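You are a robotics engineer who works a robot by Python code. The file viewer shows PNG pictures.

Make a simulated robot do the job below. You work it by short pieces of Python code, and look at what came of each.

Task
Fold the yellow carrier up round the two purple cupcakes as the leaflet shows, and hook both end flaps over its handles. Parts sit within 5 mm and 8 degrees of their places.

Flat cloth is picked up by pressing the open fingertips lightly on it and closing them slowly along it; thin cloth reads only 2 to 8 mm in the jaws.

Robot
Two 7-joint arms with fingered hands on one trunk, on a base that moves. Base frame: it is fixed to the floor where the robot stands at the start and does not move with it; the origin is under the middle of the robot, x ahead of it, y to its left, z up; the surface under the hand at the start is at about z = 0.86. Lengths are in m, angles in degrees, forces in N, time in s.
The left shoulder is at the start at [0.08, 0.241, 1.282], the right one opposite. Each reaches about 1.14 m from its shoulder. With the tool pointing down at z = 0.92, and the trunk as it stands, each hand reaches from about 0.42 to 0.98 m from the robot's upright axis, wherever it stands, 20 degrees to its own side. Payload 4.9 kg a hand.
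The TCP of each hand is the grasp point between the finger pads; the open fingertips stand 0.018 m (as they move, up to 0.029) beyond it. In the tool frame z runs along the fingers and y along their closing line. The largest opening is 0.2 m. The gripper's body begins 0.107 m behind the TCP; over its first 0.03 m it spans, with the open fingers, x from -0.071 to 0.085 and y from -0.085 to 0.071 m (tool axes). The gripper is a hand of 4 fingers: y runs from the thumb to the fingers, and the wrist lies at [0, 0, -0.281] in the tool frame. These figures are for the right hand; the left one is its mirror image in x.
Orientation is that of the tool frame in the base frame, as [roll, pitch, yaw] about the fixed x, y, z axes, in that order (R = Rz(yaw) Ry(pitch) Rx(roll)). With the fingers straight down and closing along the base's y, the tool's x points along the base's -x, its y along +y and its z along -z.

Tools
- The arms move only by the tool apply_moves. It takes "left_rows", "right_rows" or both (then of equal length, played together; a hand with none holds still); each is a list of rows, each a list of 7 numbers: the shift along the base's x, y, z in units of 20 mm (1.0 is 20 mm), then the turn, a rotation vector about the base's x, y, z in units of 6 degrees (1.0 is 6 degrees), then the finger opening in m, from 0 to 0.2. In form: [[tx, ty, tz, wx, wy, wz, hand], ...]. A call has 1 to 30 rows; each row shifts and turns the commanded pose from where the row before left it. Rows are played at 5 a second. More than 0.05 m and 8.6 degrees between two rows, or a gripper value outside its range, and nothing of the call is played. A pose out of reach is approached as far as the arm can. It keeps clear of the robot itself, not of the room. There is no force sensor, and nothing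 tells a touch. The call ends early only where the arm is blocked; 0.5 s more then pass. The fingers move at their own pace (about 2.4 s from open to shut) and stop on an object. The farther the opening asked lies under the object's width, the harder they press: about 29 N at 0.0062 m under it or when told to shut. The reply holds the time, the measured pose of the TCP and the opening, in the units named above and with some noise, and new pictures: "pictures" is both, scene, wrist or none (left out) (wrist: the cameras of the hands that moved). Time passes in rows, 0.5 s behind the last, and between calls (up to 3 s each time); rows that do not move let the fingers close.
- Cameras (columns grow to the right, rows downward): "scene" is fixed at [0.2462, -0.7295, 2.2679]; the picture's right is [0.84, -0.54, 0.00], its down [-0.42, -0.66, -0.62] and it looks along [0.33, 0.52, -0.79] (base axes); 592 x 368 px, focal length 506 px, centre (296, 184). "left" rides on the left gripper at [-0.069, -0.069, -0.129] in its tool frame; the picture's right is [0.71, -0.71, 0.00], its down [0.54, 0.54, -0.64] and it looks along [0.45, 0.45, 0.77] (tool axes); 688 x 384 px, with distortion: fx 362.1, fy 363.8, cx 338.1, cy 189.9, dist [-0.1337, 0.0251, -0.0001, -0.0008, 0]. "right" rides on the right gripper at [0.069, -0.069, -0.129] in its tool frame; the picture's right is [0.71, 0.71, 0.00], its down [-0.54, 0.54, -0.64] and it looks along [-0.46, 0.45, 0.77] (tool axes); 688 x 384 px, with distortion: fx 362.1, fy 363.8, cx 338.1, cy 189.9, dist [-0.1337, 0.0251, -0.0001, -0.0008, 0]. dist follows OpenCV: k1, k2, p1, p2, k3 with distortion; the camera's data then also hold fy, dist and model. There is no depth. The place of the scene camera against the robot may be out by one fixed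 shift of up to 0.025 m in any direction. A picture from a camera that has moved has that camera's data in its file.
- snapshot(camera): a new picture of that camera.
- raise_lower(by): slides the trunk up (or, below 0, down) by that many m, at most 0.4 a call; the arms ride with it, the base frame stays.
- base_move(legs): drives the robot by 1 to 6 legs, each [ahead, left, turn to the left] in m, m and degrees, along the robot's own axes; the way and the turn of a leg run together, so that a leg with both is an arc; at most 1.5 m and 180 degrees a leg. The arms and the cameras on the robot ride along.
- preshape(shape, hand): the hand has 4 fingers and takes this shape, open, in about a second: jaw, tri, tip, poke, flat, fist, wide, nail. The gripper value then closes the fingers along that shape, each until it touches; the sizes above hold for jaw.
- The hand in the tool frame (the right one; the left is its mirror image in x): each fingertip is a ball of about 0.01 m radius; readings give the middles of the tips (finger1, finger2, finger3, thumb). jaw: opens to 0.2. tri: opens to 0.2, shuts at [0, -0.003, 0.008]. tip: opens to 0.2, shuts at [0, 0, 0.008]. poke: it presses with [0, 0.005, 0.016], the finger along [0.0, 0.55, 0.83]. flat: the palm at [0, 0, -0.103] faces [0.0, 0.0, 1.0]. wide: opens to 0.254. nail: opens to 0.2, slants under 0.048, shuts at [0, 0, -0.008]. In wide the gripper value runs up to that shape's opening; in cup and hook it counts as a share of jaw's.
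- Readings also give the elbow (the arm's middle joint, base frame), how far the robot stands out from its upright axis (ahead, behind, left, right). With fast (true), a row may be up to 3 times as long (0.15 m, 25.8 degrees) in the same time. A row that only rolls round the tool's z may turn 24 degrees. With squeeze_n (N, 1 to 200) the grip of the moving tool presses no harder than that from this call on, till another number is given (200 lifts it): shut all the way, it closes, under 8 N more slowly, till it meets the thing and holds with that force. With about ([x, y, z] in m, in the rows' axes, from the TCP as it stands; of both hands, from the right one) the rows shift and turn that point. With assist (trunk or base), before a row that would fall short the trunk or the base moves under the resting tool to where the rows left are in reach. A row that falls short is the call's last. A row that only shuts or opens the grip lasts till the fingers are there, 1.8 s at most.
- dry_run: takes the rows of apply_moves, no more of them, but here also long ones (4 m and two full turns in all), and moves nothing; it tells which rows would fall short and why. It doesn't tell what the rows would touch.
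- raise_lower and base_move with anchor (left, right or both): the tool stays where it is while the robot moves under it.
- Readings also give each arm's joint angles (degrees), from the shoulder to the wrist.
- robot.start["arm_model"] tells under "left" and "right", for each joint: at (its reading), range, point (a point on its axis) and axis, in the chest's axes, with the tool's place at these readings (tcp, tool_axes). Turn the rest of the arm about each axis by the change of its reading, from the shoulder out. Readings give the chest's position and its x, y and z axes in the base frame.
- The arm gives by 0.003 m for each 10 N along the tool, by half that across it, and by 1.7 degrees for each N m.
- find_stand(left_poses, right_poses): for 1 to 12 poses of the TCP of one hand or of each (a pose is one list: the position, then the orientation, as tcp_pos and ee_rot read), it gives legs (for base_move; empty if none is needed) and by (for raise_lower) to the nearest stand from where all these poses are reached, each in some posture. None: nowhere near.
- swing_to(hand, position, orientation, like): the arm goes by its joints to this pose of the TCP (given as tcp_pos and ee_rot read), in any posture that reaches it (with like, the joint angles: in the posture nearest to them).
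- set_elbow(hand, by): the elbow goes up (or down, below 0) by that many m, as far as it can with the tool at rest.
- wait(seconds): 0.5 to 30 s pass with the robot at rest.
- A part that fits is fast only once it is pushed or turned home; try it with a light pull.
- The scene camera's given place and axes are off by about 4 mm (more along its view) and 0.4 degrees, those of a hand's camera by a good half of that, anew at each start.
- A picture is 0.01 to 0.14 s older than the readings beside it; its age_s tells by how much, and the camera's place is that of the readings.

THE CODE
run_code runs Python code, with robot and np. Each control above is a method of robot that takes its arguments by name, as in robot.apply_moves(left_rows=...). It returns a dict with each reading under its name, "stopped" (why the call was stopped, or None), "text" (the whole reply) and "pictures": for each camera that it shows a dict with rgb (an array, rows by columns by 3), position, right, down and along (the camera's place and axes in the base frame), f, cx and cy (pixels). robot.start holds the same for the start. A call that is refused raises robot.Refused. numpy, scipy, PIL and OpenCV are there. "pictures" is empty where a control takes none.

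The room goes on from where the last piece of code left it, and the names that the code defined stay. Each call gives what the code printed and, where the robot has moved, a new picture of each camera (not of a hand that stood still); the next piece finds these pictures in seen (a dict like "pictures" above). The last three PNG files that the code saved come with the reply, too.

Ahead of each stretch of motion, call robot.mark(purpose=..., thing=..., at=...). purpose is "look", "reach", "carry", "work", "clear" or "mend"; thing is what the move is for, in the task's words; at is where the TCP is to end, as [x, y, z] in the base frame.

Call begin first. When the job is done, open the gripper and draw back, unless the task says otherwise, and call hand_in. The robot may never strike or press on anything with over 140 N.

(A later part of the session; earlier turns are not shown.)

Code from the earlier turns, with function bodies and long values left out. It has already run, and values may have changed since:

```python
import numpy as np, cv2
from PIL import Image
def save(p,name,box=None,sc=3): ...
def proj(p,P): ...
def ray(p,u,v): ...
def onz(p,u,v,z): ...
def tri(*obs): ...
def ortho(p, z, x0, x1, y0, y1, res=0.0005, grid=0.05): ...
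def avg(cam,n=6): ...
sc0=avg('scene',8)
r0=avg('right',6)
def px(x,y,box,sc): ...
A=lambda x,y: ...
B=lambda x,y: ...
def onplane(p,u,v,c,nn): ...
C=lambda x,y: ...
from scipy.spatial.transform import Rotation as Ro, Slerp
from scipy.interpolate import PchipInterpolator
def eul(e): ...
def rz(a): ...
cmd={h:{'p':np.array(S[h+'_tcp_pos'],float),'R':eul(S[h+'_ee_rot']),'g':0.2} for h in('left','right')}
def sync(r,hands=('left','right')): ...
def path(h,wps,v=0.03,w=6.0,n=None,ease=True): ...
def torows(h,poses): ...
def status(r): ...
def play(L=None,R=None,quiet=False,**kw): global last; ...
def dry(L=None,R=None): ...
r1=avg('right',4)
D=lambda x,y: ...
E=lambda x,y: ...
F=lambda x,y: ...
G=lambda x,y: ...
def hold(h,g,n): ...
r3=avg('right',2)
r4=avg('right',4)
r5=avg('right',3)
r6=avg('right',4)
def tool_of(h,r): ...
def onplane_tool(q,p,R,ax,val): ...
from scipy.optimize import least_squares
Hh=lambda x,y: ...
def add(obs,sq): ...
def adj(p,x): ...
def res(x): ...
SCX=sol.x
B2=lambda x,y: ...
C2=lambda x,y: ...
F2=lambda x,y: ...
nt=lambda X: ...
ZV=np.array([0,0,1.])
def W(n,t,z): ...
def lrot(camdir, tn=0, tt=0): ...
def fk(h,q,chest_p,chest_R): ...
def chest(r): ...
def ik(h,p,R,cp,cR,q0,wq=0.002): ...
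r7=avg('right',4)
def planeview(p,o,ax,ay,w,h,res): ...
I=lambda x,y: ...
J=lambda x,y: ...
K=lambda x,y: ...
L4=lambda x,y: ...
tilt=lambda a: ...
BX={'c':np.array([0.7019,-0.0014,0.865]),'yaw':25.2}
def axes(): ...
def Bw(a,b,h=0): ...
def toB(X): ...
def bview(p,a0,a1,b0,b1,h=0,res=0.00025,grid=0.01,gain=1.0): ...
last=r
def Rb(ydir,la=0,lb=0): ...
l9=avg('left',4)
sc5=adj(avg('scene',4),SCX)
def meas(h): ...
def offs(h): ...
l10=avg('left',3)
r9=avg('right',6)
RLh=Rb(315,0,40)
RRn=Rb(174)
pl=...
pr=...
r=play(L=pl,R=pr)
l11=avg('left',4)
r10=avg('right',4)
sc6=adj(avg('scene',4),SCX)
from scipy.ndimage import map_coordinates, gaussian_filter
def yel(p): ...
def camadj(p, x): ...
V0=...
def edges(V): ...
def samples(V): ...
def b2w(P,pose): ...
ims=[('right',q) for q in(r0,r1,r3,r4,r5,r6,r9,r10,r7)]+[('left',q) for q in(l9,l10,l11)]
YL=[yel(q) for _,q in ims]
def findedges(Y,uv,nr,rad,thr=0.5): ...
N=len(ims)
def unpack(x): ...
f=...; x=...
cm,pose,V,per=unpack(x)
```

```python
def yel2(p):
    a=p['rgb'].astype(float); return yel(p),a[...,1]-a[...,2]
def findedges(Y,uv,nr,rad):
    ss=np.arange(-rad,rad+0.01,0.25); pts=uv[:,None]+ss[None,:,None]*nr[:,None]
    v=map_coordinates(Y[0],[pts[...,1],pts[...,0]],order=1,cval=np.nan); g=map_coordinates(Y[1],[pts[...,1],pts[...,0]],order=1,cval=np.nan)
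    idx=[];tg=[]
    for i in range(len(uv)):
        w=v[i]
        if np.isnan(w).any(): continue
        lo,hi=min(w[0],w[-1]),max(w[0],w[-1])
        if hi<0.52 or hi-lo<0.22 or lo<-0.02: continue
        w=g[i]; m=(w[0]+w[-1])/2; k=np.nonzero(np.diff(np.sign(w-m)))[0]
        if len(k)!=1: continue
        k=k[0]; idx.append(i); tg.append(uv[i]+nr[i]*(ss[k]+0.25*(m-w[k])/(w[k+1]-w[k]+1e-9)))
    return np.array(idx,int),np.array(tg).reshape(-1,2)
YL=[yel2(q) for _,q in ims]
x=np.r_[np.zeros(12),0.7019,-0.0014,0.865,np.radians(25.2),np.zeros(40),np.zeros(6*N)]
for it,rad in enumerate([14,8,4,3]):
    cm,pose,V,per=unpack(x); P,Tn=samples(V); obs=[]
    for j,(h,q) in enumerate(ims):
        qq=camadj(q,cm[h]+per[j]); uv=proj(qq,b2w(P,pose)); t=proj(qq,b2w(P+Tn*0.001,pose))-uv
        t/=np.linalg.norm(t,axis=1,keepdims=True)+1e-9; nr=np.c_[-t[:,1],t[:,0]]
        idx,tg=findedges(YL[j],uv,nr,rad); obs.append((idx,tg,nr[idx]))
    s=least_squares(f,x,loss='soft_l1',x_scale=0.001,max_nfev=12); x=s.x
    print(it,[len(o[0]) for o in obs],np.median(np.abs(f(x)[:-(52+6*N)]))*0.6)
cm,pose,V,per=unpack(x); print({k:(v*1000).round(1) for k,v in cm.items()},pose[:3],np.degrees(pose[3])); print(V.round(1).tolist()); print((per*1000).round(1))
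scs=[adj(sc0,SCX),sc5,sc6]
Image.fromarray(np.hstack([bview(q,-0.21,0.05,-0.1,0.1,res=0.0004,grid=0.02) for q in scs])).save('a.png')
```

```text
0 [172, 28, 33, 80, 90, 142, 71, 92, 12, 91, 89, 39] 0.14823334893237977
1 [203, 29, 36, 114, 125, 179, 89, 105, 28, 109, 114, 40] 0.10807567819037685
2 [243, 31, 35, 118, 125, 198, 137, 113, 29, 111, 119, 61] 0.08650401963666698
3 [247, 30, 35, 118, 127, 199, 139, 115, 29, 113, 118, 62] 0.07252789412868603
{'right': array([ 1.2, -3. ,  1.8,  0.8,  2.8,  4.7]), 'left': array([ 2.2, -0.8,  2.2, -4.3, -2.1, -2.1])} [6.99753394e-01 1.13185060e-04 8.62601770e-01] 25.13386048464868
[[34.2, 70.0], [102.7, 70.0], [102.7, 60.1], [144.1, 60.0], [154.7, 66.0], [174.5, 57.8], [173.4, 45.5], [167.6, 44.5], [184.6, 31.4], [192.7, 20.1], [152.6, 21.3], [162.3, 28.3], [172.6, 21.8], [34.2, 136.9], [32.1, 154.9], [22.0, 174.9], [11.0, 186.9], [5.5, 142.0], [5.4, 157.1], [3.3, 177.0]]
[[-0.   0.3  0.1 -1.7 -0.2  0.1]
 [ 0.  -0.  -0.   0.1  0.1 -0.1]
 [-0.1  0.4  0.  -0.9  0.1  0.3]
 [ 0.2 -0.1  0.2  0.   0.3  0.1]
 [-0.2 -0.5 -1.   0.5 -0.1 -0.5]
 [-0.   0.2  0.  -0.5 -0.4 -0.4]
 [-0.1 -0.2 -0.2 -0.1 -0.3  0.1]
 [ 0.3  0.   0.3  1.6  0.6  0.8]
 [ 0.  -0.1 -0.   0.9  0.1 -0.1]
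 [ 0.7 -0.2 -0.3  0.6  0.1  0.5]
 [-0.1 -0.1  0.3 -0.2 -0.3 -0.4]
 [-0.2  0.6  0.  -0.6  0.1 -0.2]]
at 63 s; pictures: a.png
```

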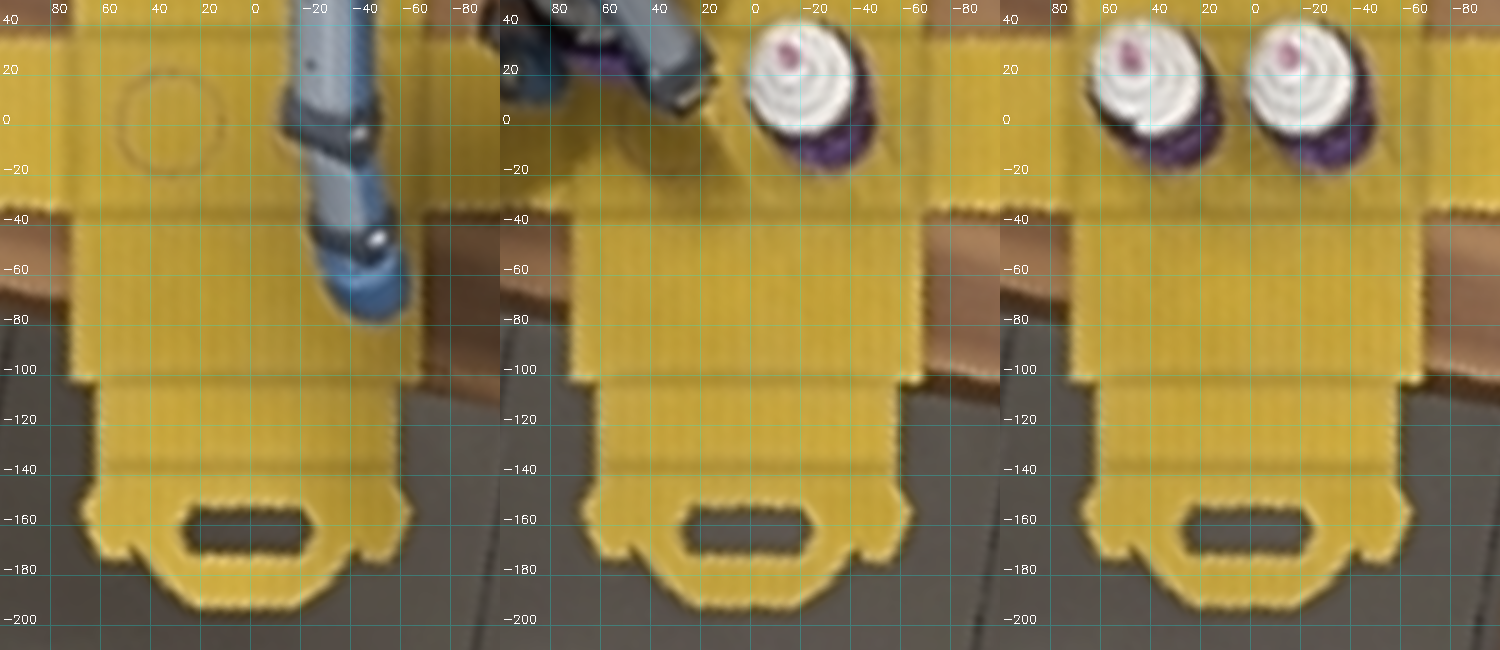

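```python
CM=cm; VB=V.copy()
BX['c']=pose[:3].copy(); BX['yaw']=float(np.degrees(pose[3])); av,bv=axes()
SCX2=SCX.copy(); SCX2[:3]+=[-0.0028,0.0005,-0.0024]
def pic(h,n=3):
    p=avg(h,n); return adj(p,SCX2) if h=='scene' else camadj(p,CM[h])
def tips(h,r=None):
    r=r or last; return np.array([toB(np.array(r[h+'_tcp_pos'])+eul(r[h+'_ee_rot']).apply(t)) for t in r[h+'_fingertips']])
print((tips('left')*1000).round(1))
robot.mark(purpose='work',thing='carrier: hold the left flap, nails under the far handle',at=[float(x) for x in Bw(0.1846,-0.011,0.001)])
tl=tips('left'); low=tl[np.argsort(tl[:,2])[:2]].mean(0)
dl=np.array([0,0.164,0.0085])-low
pl=path('left',[(cmd['left']['p']+dl[0]*av+dl[1]*bv+dl[2]*ZV,None,0.025)],n=6)
pr=path('right',[(Bw(0.1846,-0.011,0.0035),None,0.025)],n=6)
r=play(L=pl,R=pr); print((tips('left')*1000).round(1),(tips('right')*1000).round(1),r['right_fingertips'],r['left_fingertips'])
r11=pic('right'); save(r11,'a.png',(170,60,520,300),4)
```

```text
[[-15.3 136.4  54.6]
 [ 15.4 137.   55. ]
 [ 16.1 160.9  34.2]
 [-15.7 160.9  34.3]]
t 65.1 stopped None
left [0.6329, 0.1444, 0.8897] [149.5, 27.3, 62.5] g 0.0248 err mm [-0.2  0.1  0.5] deg [-0.2  0.3 -0.2] J [67.3, 61.4, -99.6, 106.6, 92.2, -64.8, -11.2] elb [0.1488, 0.3855, 1.1304]
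right [0.8737, 0.0692, 0.8656] [180.0, 0.2, -70.6] g 0.0267 err mm [ 2.2  0.6 -0.5] deg [0.2 0.1 0.2] J [15.8, 75.7, -95.9, 67.7, 78.7, -78.8, -120.1] elb [0.7512, -0.3257, 1.2363]
[[-14.4 141.8  30.6]
 [ 16.3 142.3  30.9]
 [ 17.  166.2  10.1]
 [-14.2 165.7  11.1]] [[ 172.5 -156.4   15.4]
 [ 165.2   -8.7   11.3]
 [ 200.7  129.5   12.8]
 [ 210.3  -13.8   10.7]] [[0.1457, -0.0002, -0.0129], [-0.0005, 0.0218, -0.0083], [-0.1415, 0.0003, -0.0093], [0.0001, -0.0236, -0.0077]] [[-0.0216, 0.0002, 0.0085], [0.0002, 0.0218, 0.0077], [0.0231, -0.0001, 0.0083], [0.0004, -0.0214, 0.0081]]
at 65 s; pictures: scene, right, left, a.png
```

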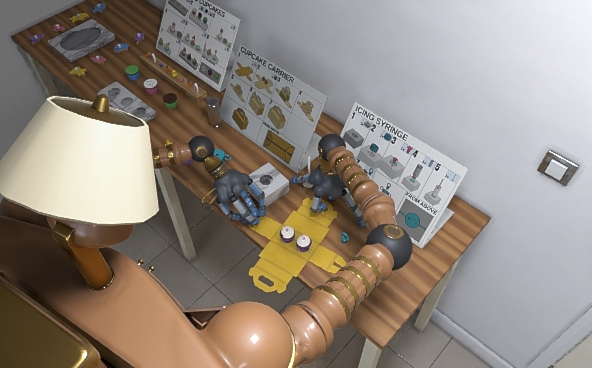

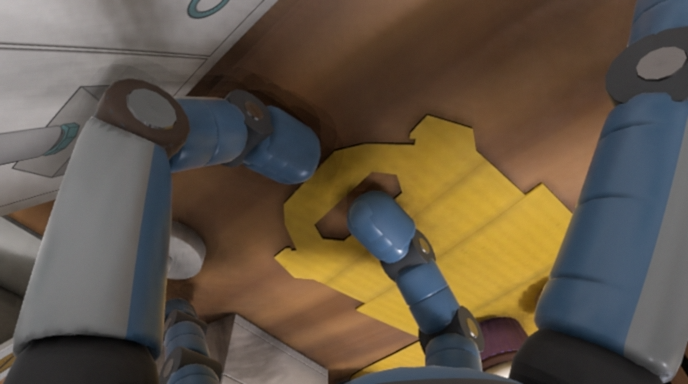

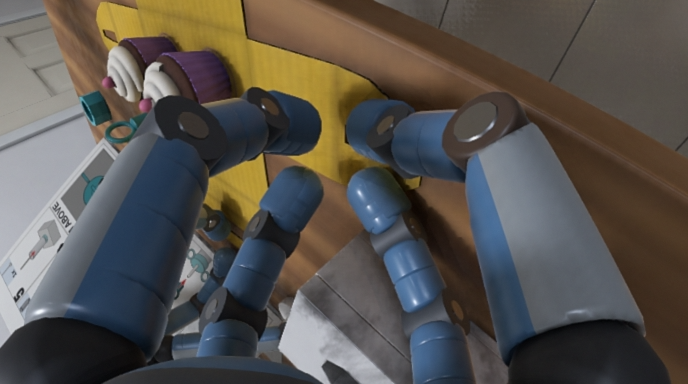

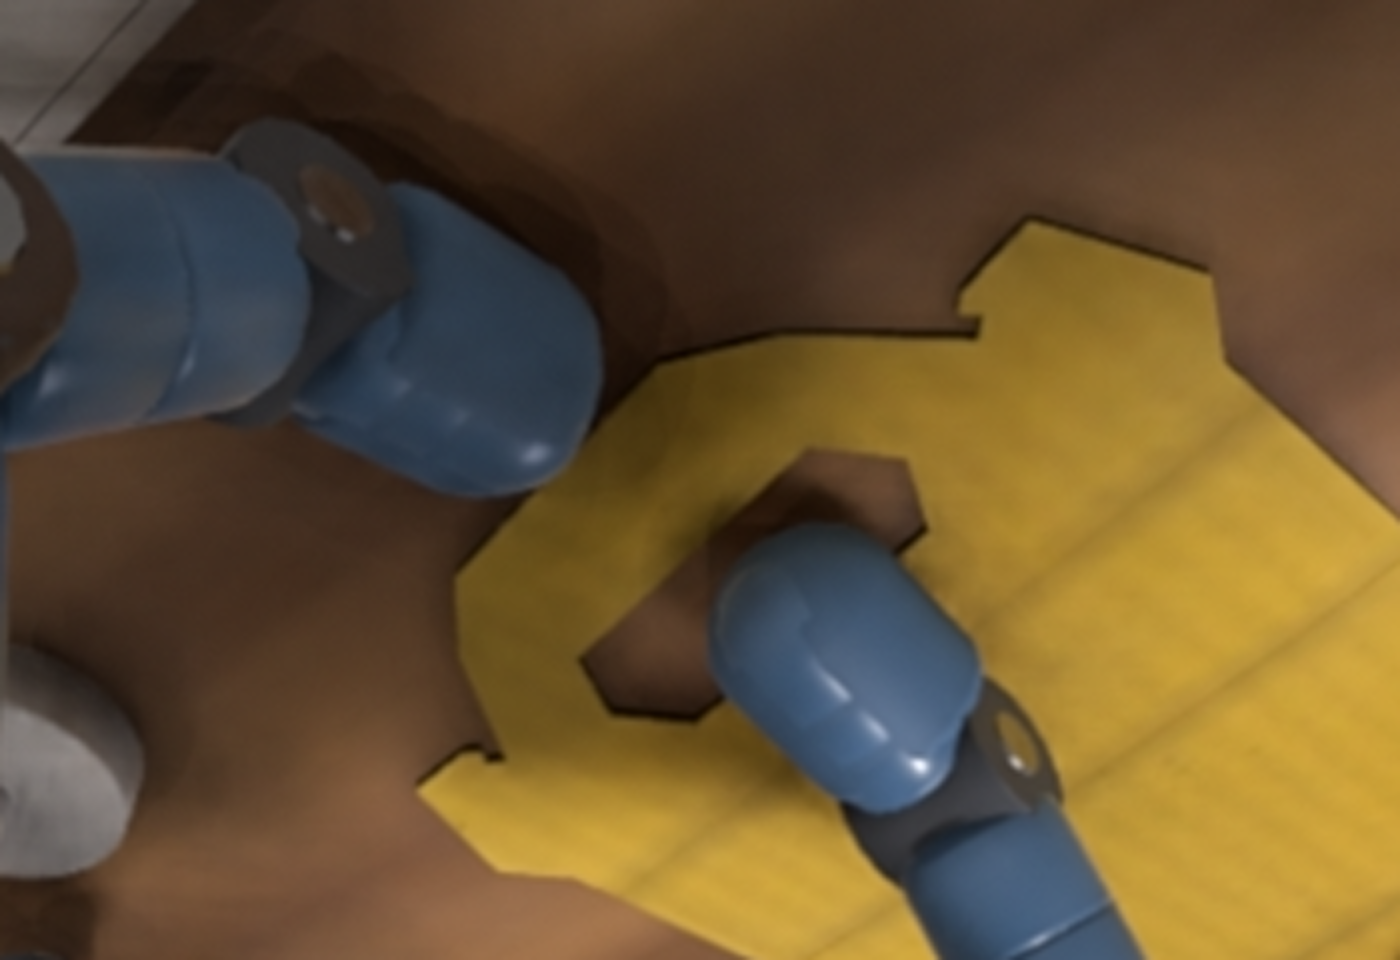

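```python
sc7=pic('scene',4); l12=pic('left')
def crop(p,box,sc): return cv2.resize(p['rgb'][box[1]:box[3],box[0]:box[2]],None,fx=sc,fy=sc,interpolation=cv2.INTER_CUBIC)
Image.fromarray(np.hstack([crop(sc6,(270,140,350,220),8),crop(sc7,(270,140,350,220),8)])).save('a.png')
save(r11,'b.png',(100,200,400,384),4)
save(l12,'c.png',(130,180,400,384),4)
rr=robot.snapshot(camera='right'); print(rr['right_fingertips'],rr['right_tcp_pos'],rr['left_tcp_pos'],rr['left_fingertips'])
```

```text
Traceback (most recent call last):
  File "code35", line 7, in <module>
    rr=robot.snapshot(camera='right'); print(rr['right_fingertips'],rr['right_tcp_pos'],rr['left_tcp_pos'],rr['left_fingertips'])
                                             ~~^^^^^^^^^^^^^^^^^^^^
KeyError: 'right_fingertips'
at 65 s; pictures: a.png, b.png, c.png
```

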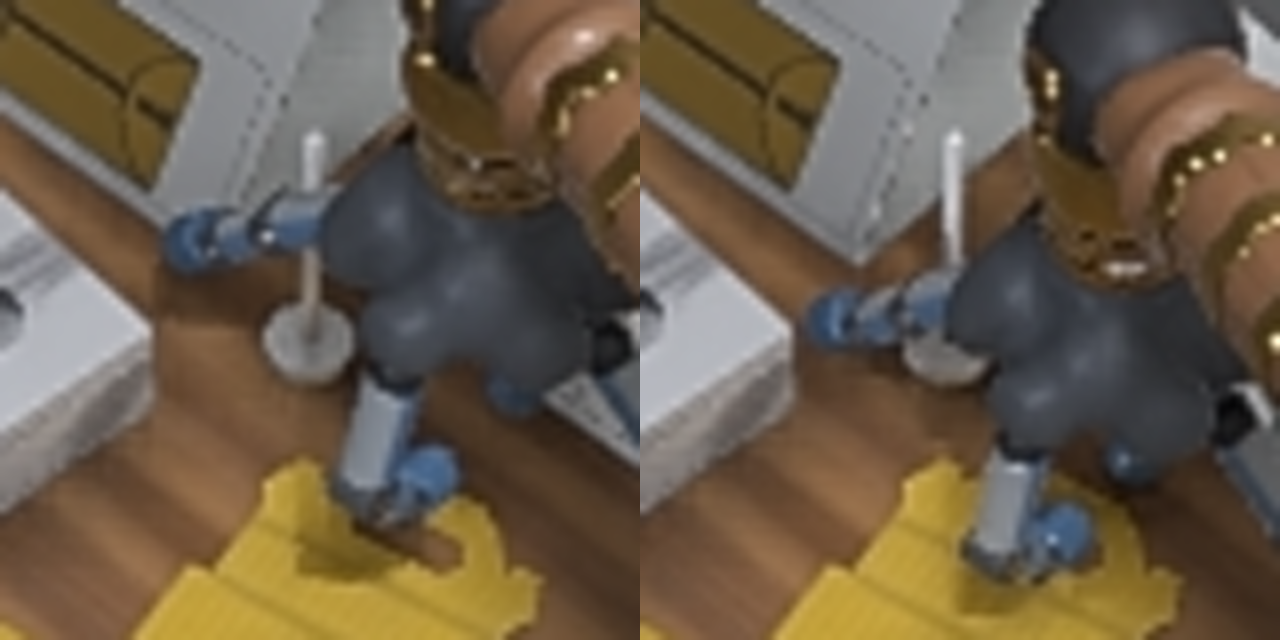

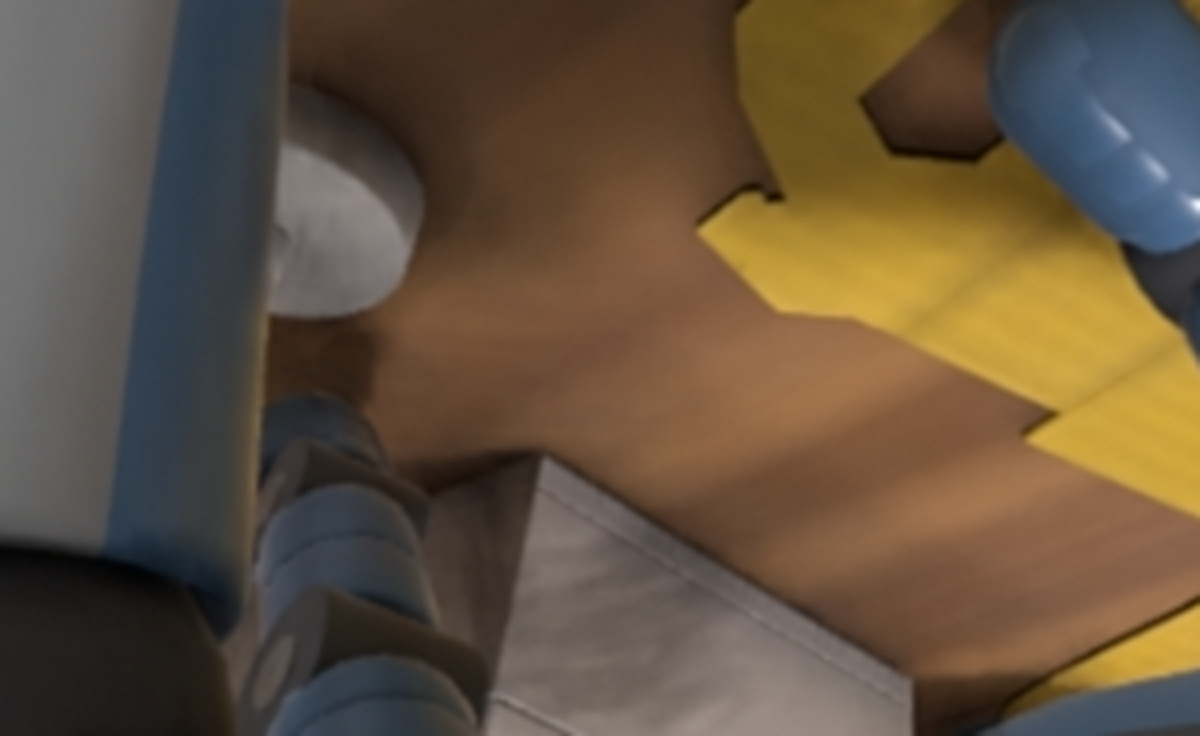

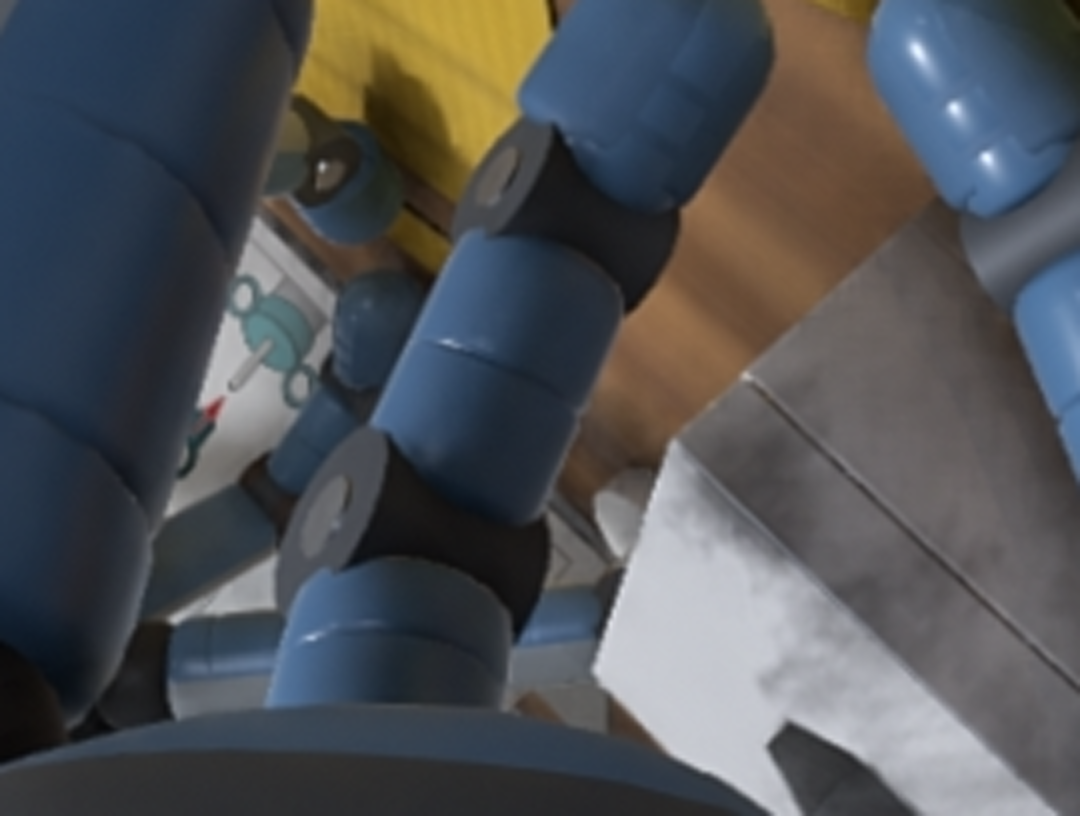

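```python
pl=path('left',[(cmd['left']['p']-0.0025*ZV,None,0.025)],n=2)
pr=path('right',[(cmd['right']['p']-0.0035*av-0.0035*ZV,None,0.025)],n=2)
r=play(L=pl,R=pr); print((tips('left')*1000).round(1),(tips('right')*1000).round(1),r['right_fingertips'],r['left_fingertips'])
r=play(R=hold('right',0.0,1),squeeze_n=5); print((tips('right')*1000).round(1),r['right_fingertips'])
r12=pic('right'); save(r12,'a.png',(170,60,520,300),4)
l13=pic('left'); save(l13,'b.png',(130,180,400,384),4)
```

```text
t 65.8 stopped None
left [0.6329, 0.1436, 0.8876] [149.5, 27.3, 62.5] g 0.0262 err mm [-0.2 -0.7  0.9] deg [-0.2  0.3 -0.2] J [67.2, 61.3, -99.6, 106.4, 92.2, -64.8, -11.4] elb [0.1496, 0.3844, 1.13]
right [0.8693, 0.0667, 0.8634] [180.0, 0.2, -70.6] g 0.0259 err mm [ 0.9 -0.4  0.8] deg [0.2 0.1 0.2] J [16.0, 75.3, -96.0, 68.1, 78.4, -78.6, -119.8] elb [0.7493, -0.3266, 1.2312]
[[-14.7 141.1  28.5]
 [ 15.9 141.6  28.8]
 [ 17.  164.1   9.4]
 [-14.6 164.5  10.6]] [[ 167.4 -156.    14.1]
 [ 158.6  -10.5    9.1]
 [ 196.5  133.8   14.7]
 [ 205.2  -14.2    8.5]] [[0.1449, -0.0001, -0.0138], [0.0011, 0.0232, -0.0083], [-0.1463, -0.0001, -0.0134], [0.0001, -0.0236, -0.0077]] [[-0.0216, 0.0002, 0.0085], [0.0002, 0.0218, 0.0077], [0.022, 0.0016, 0.0081], [-0.0007, -0.0205, 0.0071]]
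t 67.1 stopped None
left [0.6336, 0.1448, 0.8889] [149.5, 27.3, 62.5] g 0.0261 err mm [0.5 0.5 2.2] deg [-0.2  0.3 -0.2] J [67.2, 61.3, -99.6, 106.5, 92.2, -64.8, -11.3] elb [0.1485, 0.3856, 1.1308]
right [0.8696, 0.0671, 0.8637] [-179.9, 0.1, -70.6] g 0.0118 err mm [1.2 0.  1.1] deg [ 0.1 -0.1  0.2] J [15.9, 75.4, -96.0, 68.0, 78.3, -78.7, -119.9] elb [0.7493, -0.3266, 1.2312]
[[ 169.  -149.     8. ]
 [ 165.6   -9.5    8.2]
 [ 196.   124.6    7.3]
 [ 196.9  -12.8    8.1]] [[0.1381, -0.0006, -0.0071], [-0.0003, 0.0167, -0.0071], [-0.1368, -0.0001, -0.006], [-0.0002, -0.0148, -0.007]]
at 67 s; pictures: scene, right, a.png, b.png
```

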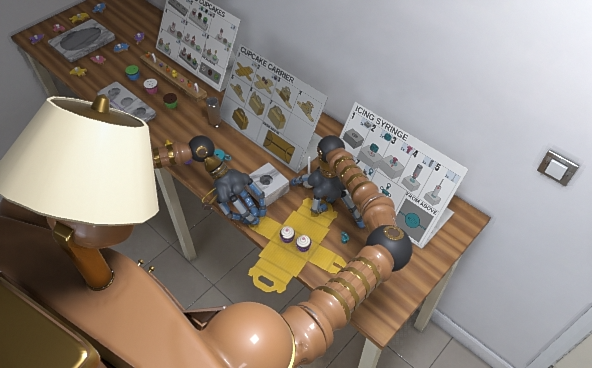

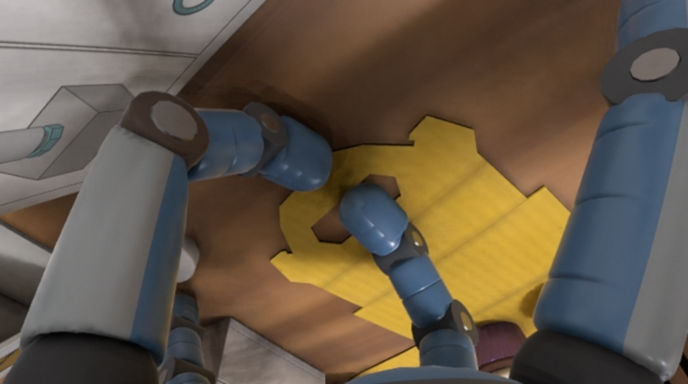

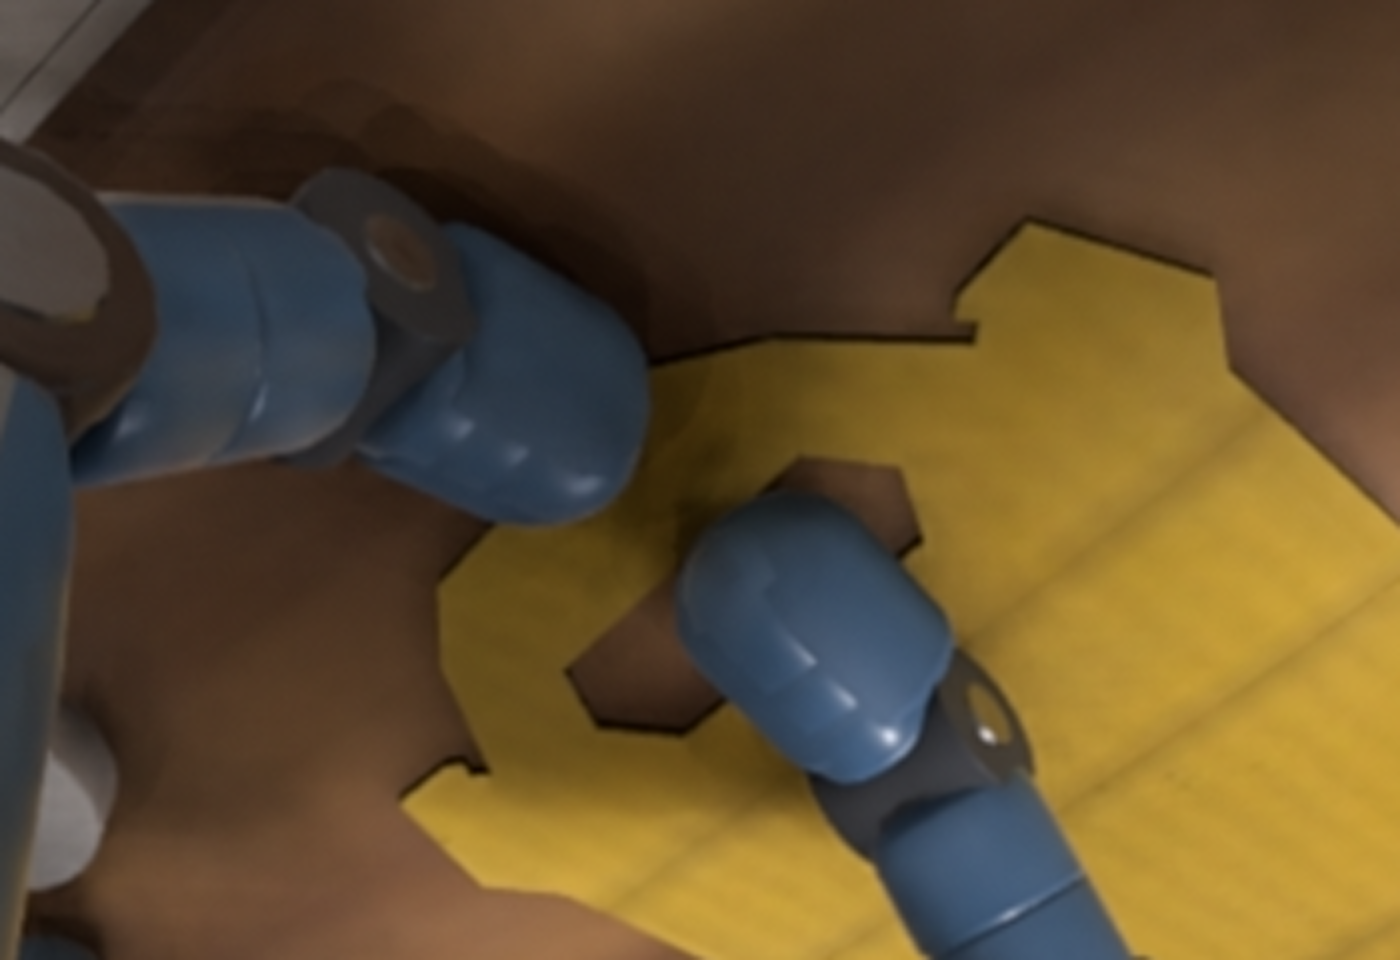

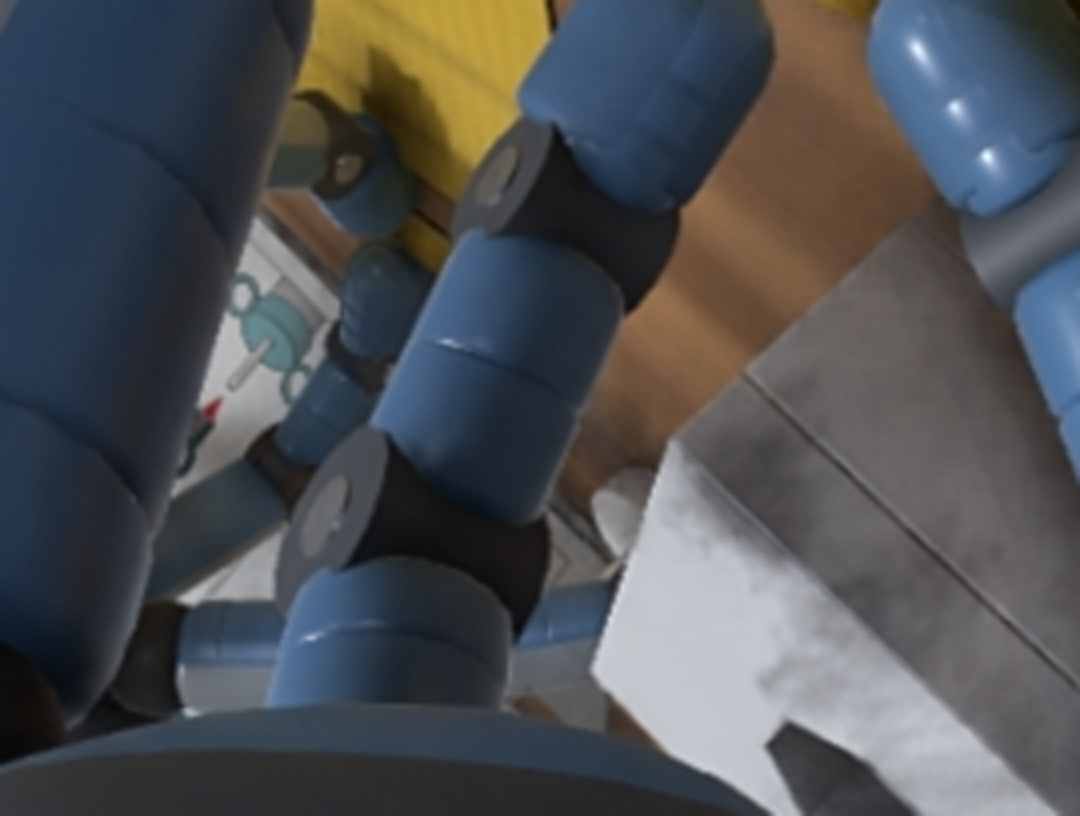

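```python
robot.mark(purpose='work',thing='fold up the far side of the carrier',at=[float(x) for x in Bw(0.06,-0.011,0.145)])
far0=dict(cmd['right'])
def arcpose(st,hinge,axis,th,share=1.0):
    Q=Ro.from_rotvec(np.radians(th)*axis); return hinge+Q.apply(st['p']-hinge),Ro.from_rotvec(np.radians(th*share)*axis)*st['R']
HF=Bw(0.0355,0,-0.001)
pr=[arcpose(far0,HF,-bv,t)+(0.0,) for t in(2,5,8,11)]
r=play(R=pr); print((tips('right')*1000).round(1),r['right_fingertips'])
r13=pic('right'); save(r13,'a.png',(170,60,520,300),4)
l13=pic('left'); save(l13,'b.png',(130,130,400,384),4)
```

```text
t 68.4 stopped None
left [0.6332, 0.1436, 0.8888] [149.5, 27.3, 62.5] g 0.0252 err mm [ 0.1 -0.7  2.1] deg [-0.2  0.3 -0.2] J [67.2, 61.4, -99.5, 106.4, 92.3, -64.9, -11.3] elb [0.1485, 0.3856, 1.1308]
right [0.8664, 0.0667, 0.89] [-169.1, 0.9, -70.5] g 0.0118 err mm [ 0.6  0.8 -0.4] deg [-0.2 -0.   0.2] J [21.0, 77.5, -98.4, 82.2, 68.1, -75.5, -108.5] elb [0.7632, -0.3632, 1.2471]
[[ 167.7 -130.9   21.3]
 [ 161.5   -8.5   31.2]
 [ 192.   109.5   24.5]
 [ 192.3  -11.7   37.1]] [[0.121, 0.0004, 0.0042], [-0.0003, 0.0167, -0.0071], [-0.1206, -0.0001, 0.0049], [-0.0002, -0.0148, -0.007]]
at 68 s; pictures: scene, right, a.png, b.png
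```

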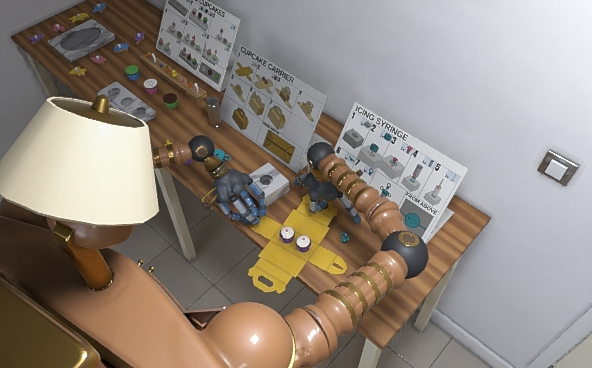

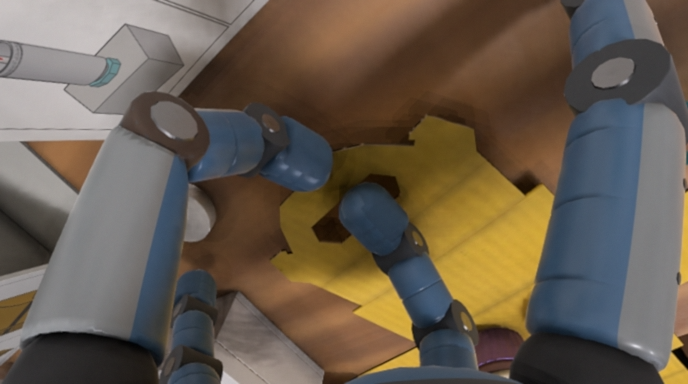

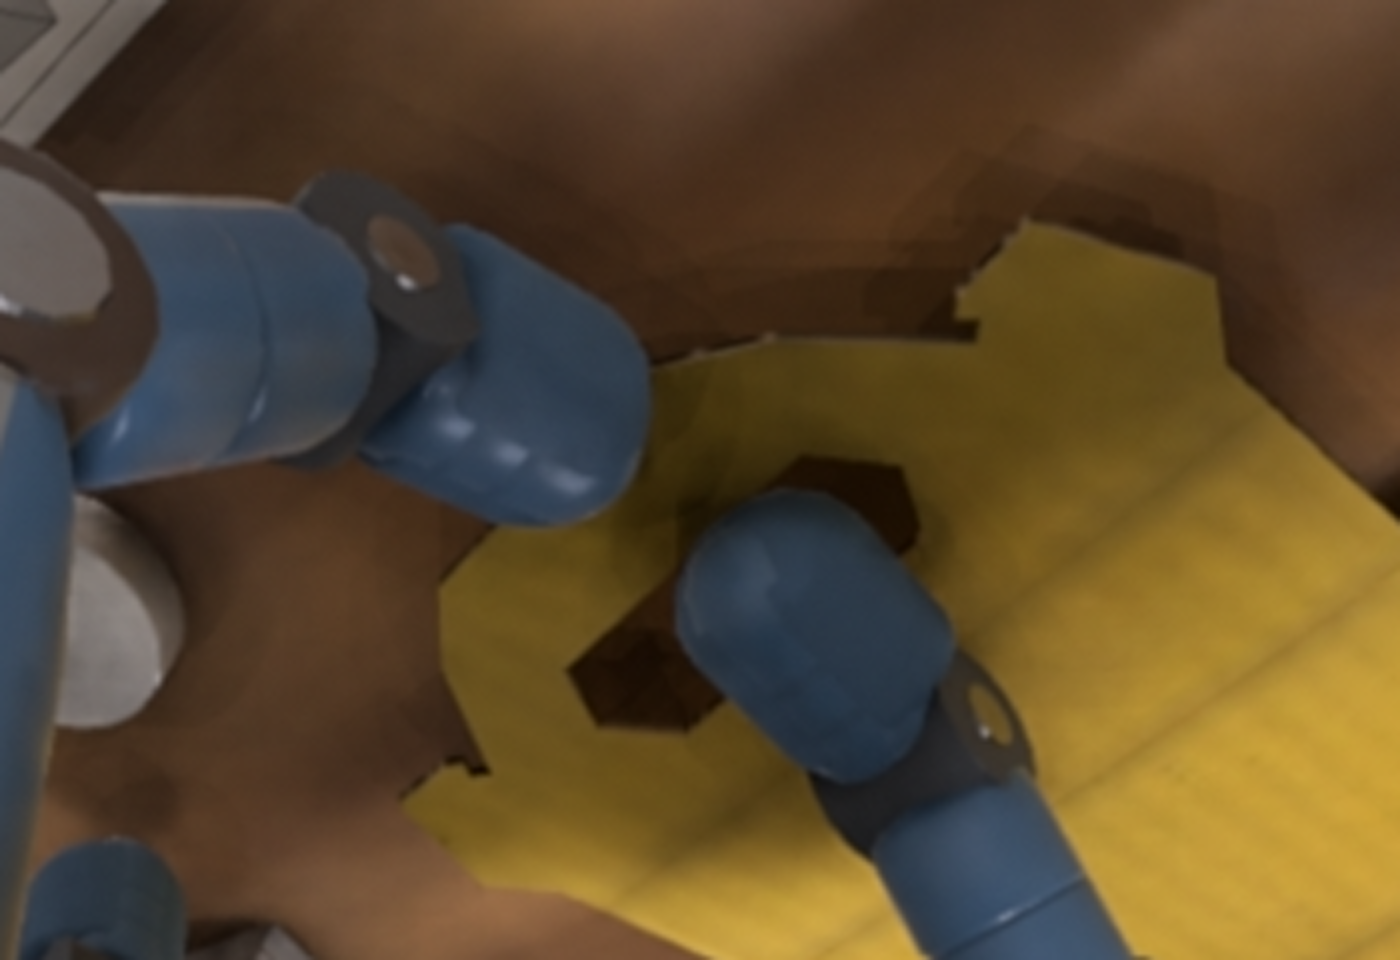

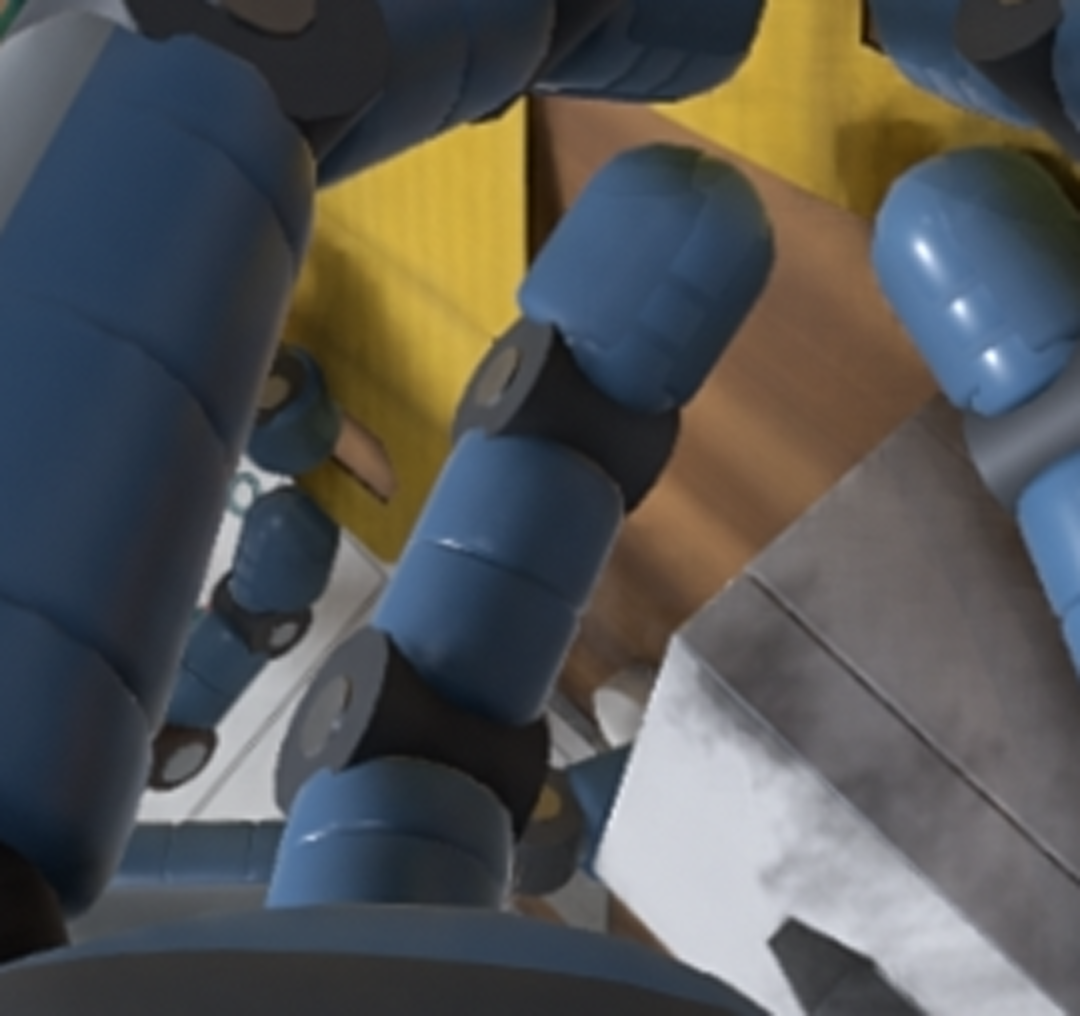

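```python
L1,L2=0.0665,0.035
def chain(t1,t2,side=1):
    a=0.0355+L1*np.cos(np.radians(t1))+L2*np.cos(np.radians(t1+t2)); h=-0.001+L1*np.sin(np.radians(t1))+L2*np.sin(np.radians(t1+t2))
    return Bw(side*a,0,h)
def farpose(t1,t2,phi):
    Q=Ro.from_rotvec(-np.radians(phi)*bv); return chain(t1,t2)+Q.apply(far0['p']-chain(0,0)),Q*far0['R'],0.0
keys=np.array([(11,0,11),(20,14,40),(30,34,66),(60,52,76),(96,62,78)],float)
def keypath(keys,n):
    d=np.r_[0,np.cumsum(np.abs(np.diff(keys,axis=0)).max(1))]
    vel=np.minimum(1,np.minimum(np.arange(n)+0.7,np.arange(n)[::-1]+0.7)/2.2)
    return PchipInterpolator(d,keys)(np.minimum(np.cumsum(vel)/vel.sum()*d[-1],d[-1]))
kp=keypath(keys,26); pr=[farpose(*k) for k in kp]
q=last['right_joint angles']
for k,x in list(zip(kp,pr))[::3]+[(kp[-1],pr[-1])]:
    q,e,a_,pts=ik('right',x[0],x[1],*chest(last),q); print(k.round(),(toB(x[0])*1000).round(),q.round(),round(e,4),'wrist',toB(pts[5]).round(2),'elbow',toB(pts[3]).round(2))
dry(R=pr)
```

```text
[11.  1. 13.] [178. -11.  30.] [  21.   77.  -99.   83.   67.  -75. -107.] 0.0 wrist [ 0.12 -0.01  0.3 ] elbow [-0.1  -0.36  0.38]
[16.  7. 26.] [171. -11.  51.] [  25.   77. -102.   96.   50.  -74.  -94.] 0.0 wrist [ 0.05 -0.01  0.3 ] elbow [-0.11 -0.39  0.38]
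[21. 15. 42.] [159. -11.  73.] [  28.   76. -105.  107.   30.  -77.  -83.] 0.0 wrist [-0.03 -0.01  0.28] elbow [-0.12 -0.41  0.37]
[26. 27. 58.] [139. -11.  94.] [  29.   74. -112.  114.    7.  -85.  -72.] 0.0 wrist [-0.1  -0.01  0.24] elbow [-0.13 -0.41  0.35]
[34. 38. 69.] [117. -11. 111.] [  28.   73. -117.  117.   -6.  -91.  -68.] 0.0 wrist [-0.14 -0.01  0.21] elbow [-0.13 -0.41  0.34]
[50. 47. 74.] [ 85. -11. 127.] [  28.   72. -121.  121.  -13.  -98.  -66.] 0.0 wrist [-0.18 -0.01  0.2 ] elbow [-0.13 -0.4   0.33]
[66. 54. 77.] [ 55. -11. 133.] [  27.   71. -123.  124.  -17. -103.  -66.] 0.0 wrist [-0.22 -0.01  0.2 ] elbow [-0.13 -0.4   0.32]
[81. 59. 78.] [ 28. -11. 131.] [  26.   70. -125.  126.  -20. -107.  -65.] 0.0 wrist [-0.25 -0.01  0.19] elbow [-0.13 -0.39  0.31]
[94. 62. 78.] [  7. -11. 123.] [  26.   69. -127.  127.  -22. -110.  -65.] 0.0 wrist [-0.27 -0.01  0.18] elbow [-0.14 -0.39  0.3 ]
[96. 62. 78.] [  4. -11. 122.] [  26.   68. -127.  127.  -22. -110.  -65.] 0.0 wrist [-0.27 -0.01  0.18] elbow [-0.14 -0.38  0.3 ]
every row is in reach
right fingertips at the last pose, as now bent (base frame): [[0.762, -0.116, 0.971], [0.699, -0.01, 0.969], [0.664, 0.104, 0.996], [0.707, -0.011, 1.001]]
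at 68 s; pictures: scene
```

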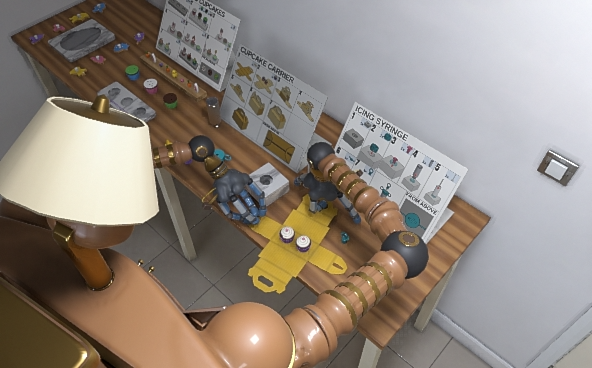

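```python
r=play(R=pr[:12]); print(kp[11],(tips('right')*1000).round(1),r['right_fingertips'])
r14=pic('right'); save(r14,'a.png',None,2)
sc8=pic('scene'); save(sc8,'b.png',(220,140,400,310),6)
l14=pic('left'); save(l14,'c.png',None,2)
```

```text
t 71.3 stopped None
left [0.6329, 0.1433, 0.8887] [149.5, 27.4, 62.5] g 0.0253 err mm [-0.2 -1.   2. ] deg [-0.3  0.3 -0.2] J [67.1, 61.4, -99.4, 106.4, 92.4, -65.0, -11.2] elb [0.1484, 0.3853, 1.1266]
right [0.8198, 0.0431, 0.9679] [-113.7, 5.3, -67.3] g 0.0118 err mm [ 2.4 -0.1  0.4] deg [-0.1 -0.2 -0.1] J [27.1, 76.1, -118.2, 117.1, -1.6, -90.2, -65.1] elb [0.7643, -0.4162, 1.2239]
[30.28013323 34.3360354  66.25020315] [[ 125.5 -132.4   92.1]
 [ 113.8  -10.1   92.9]
 [ 136.6  107.9  114.6]
 [ 127.   -13.   123.2]] [[0.121, 0.0004, 0.0042], [-0.0003, 0.0167, -0.0071], [-0.1206, -0.0001, 0.0049], [-0.0007, -0.0164, -0.0071]]
at 71 s; pictures: scene, right, a.png, b.png, c.png
```

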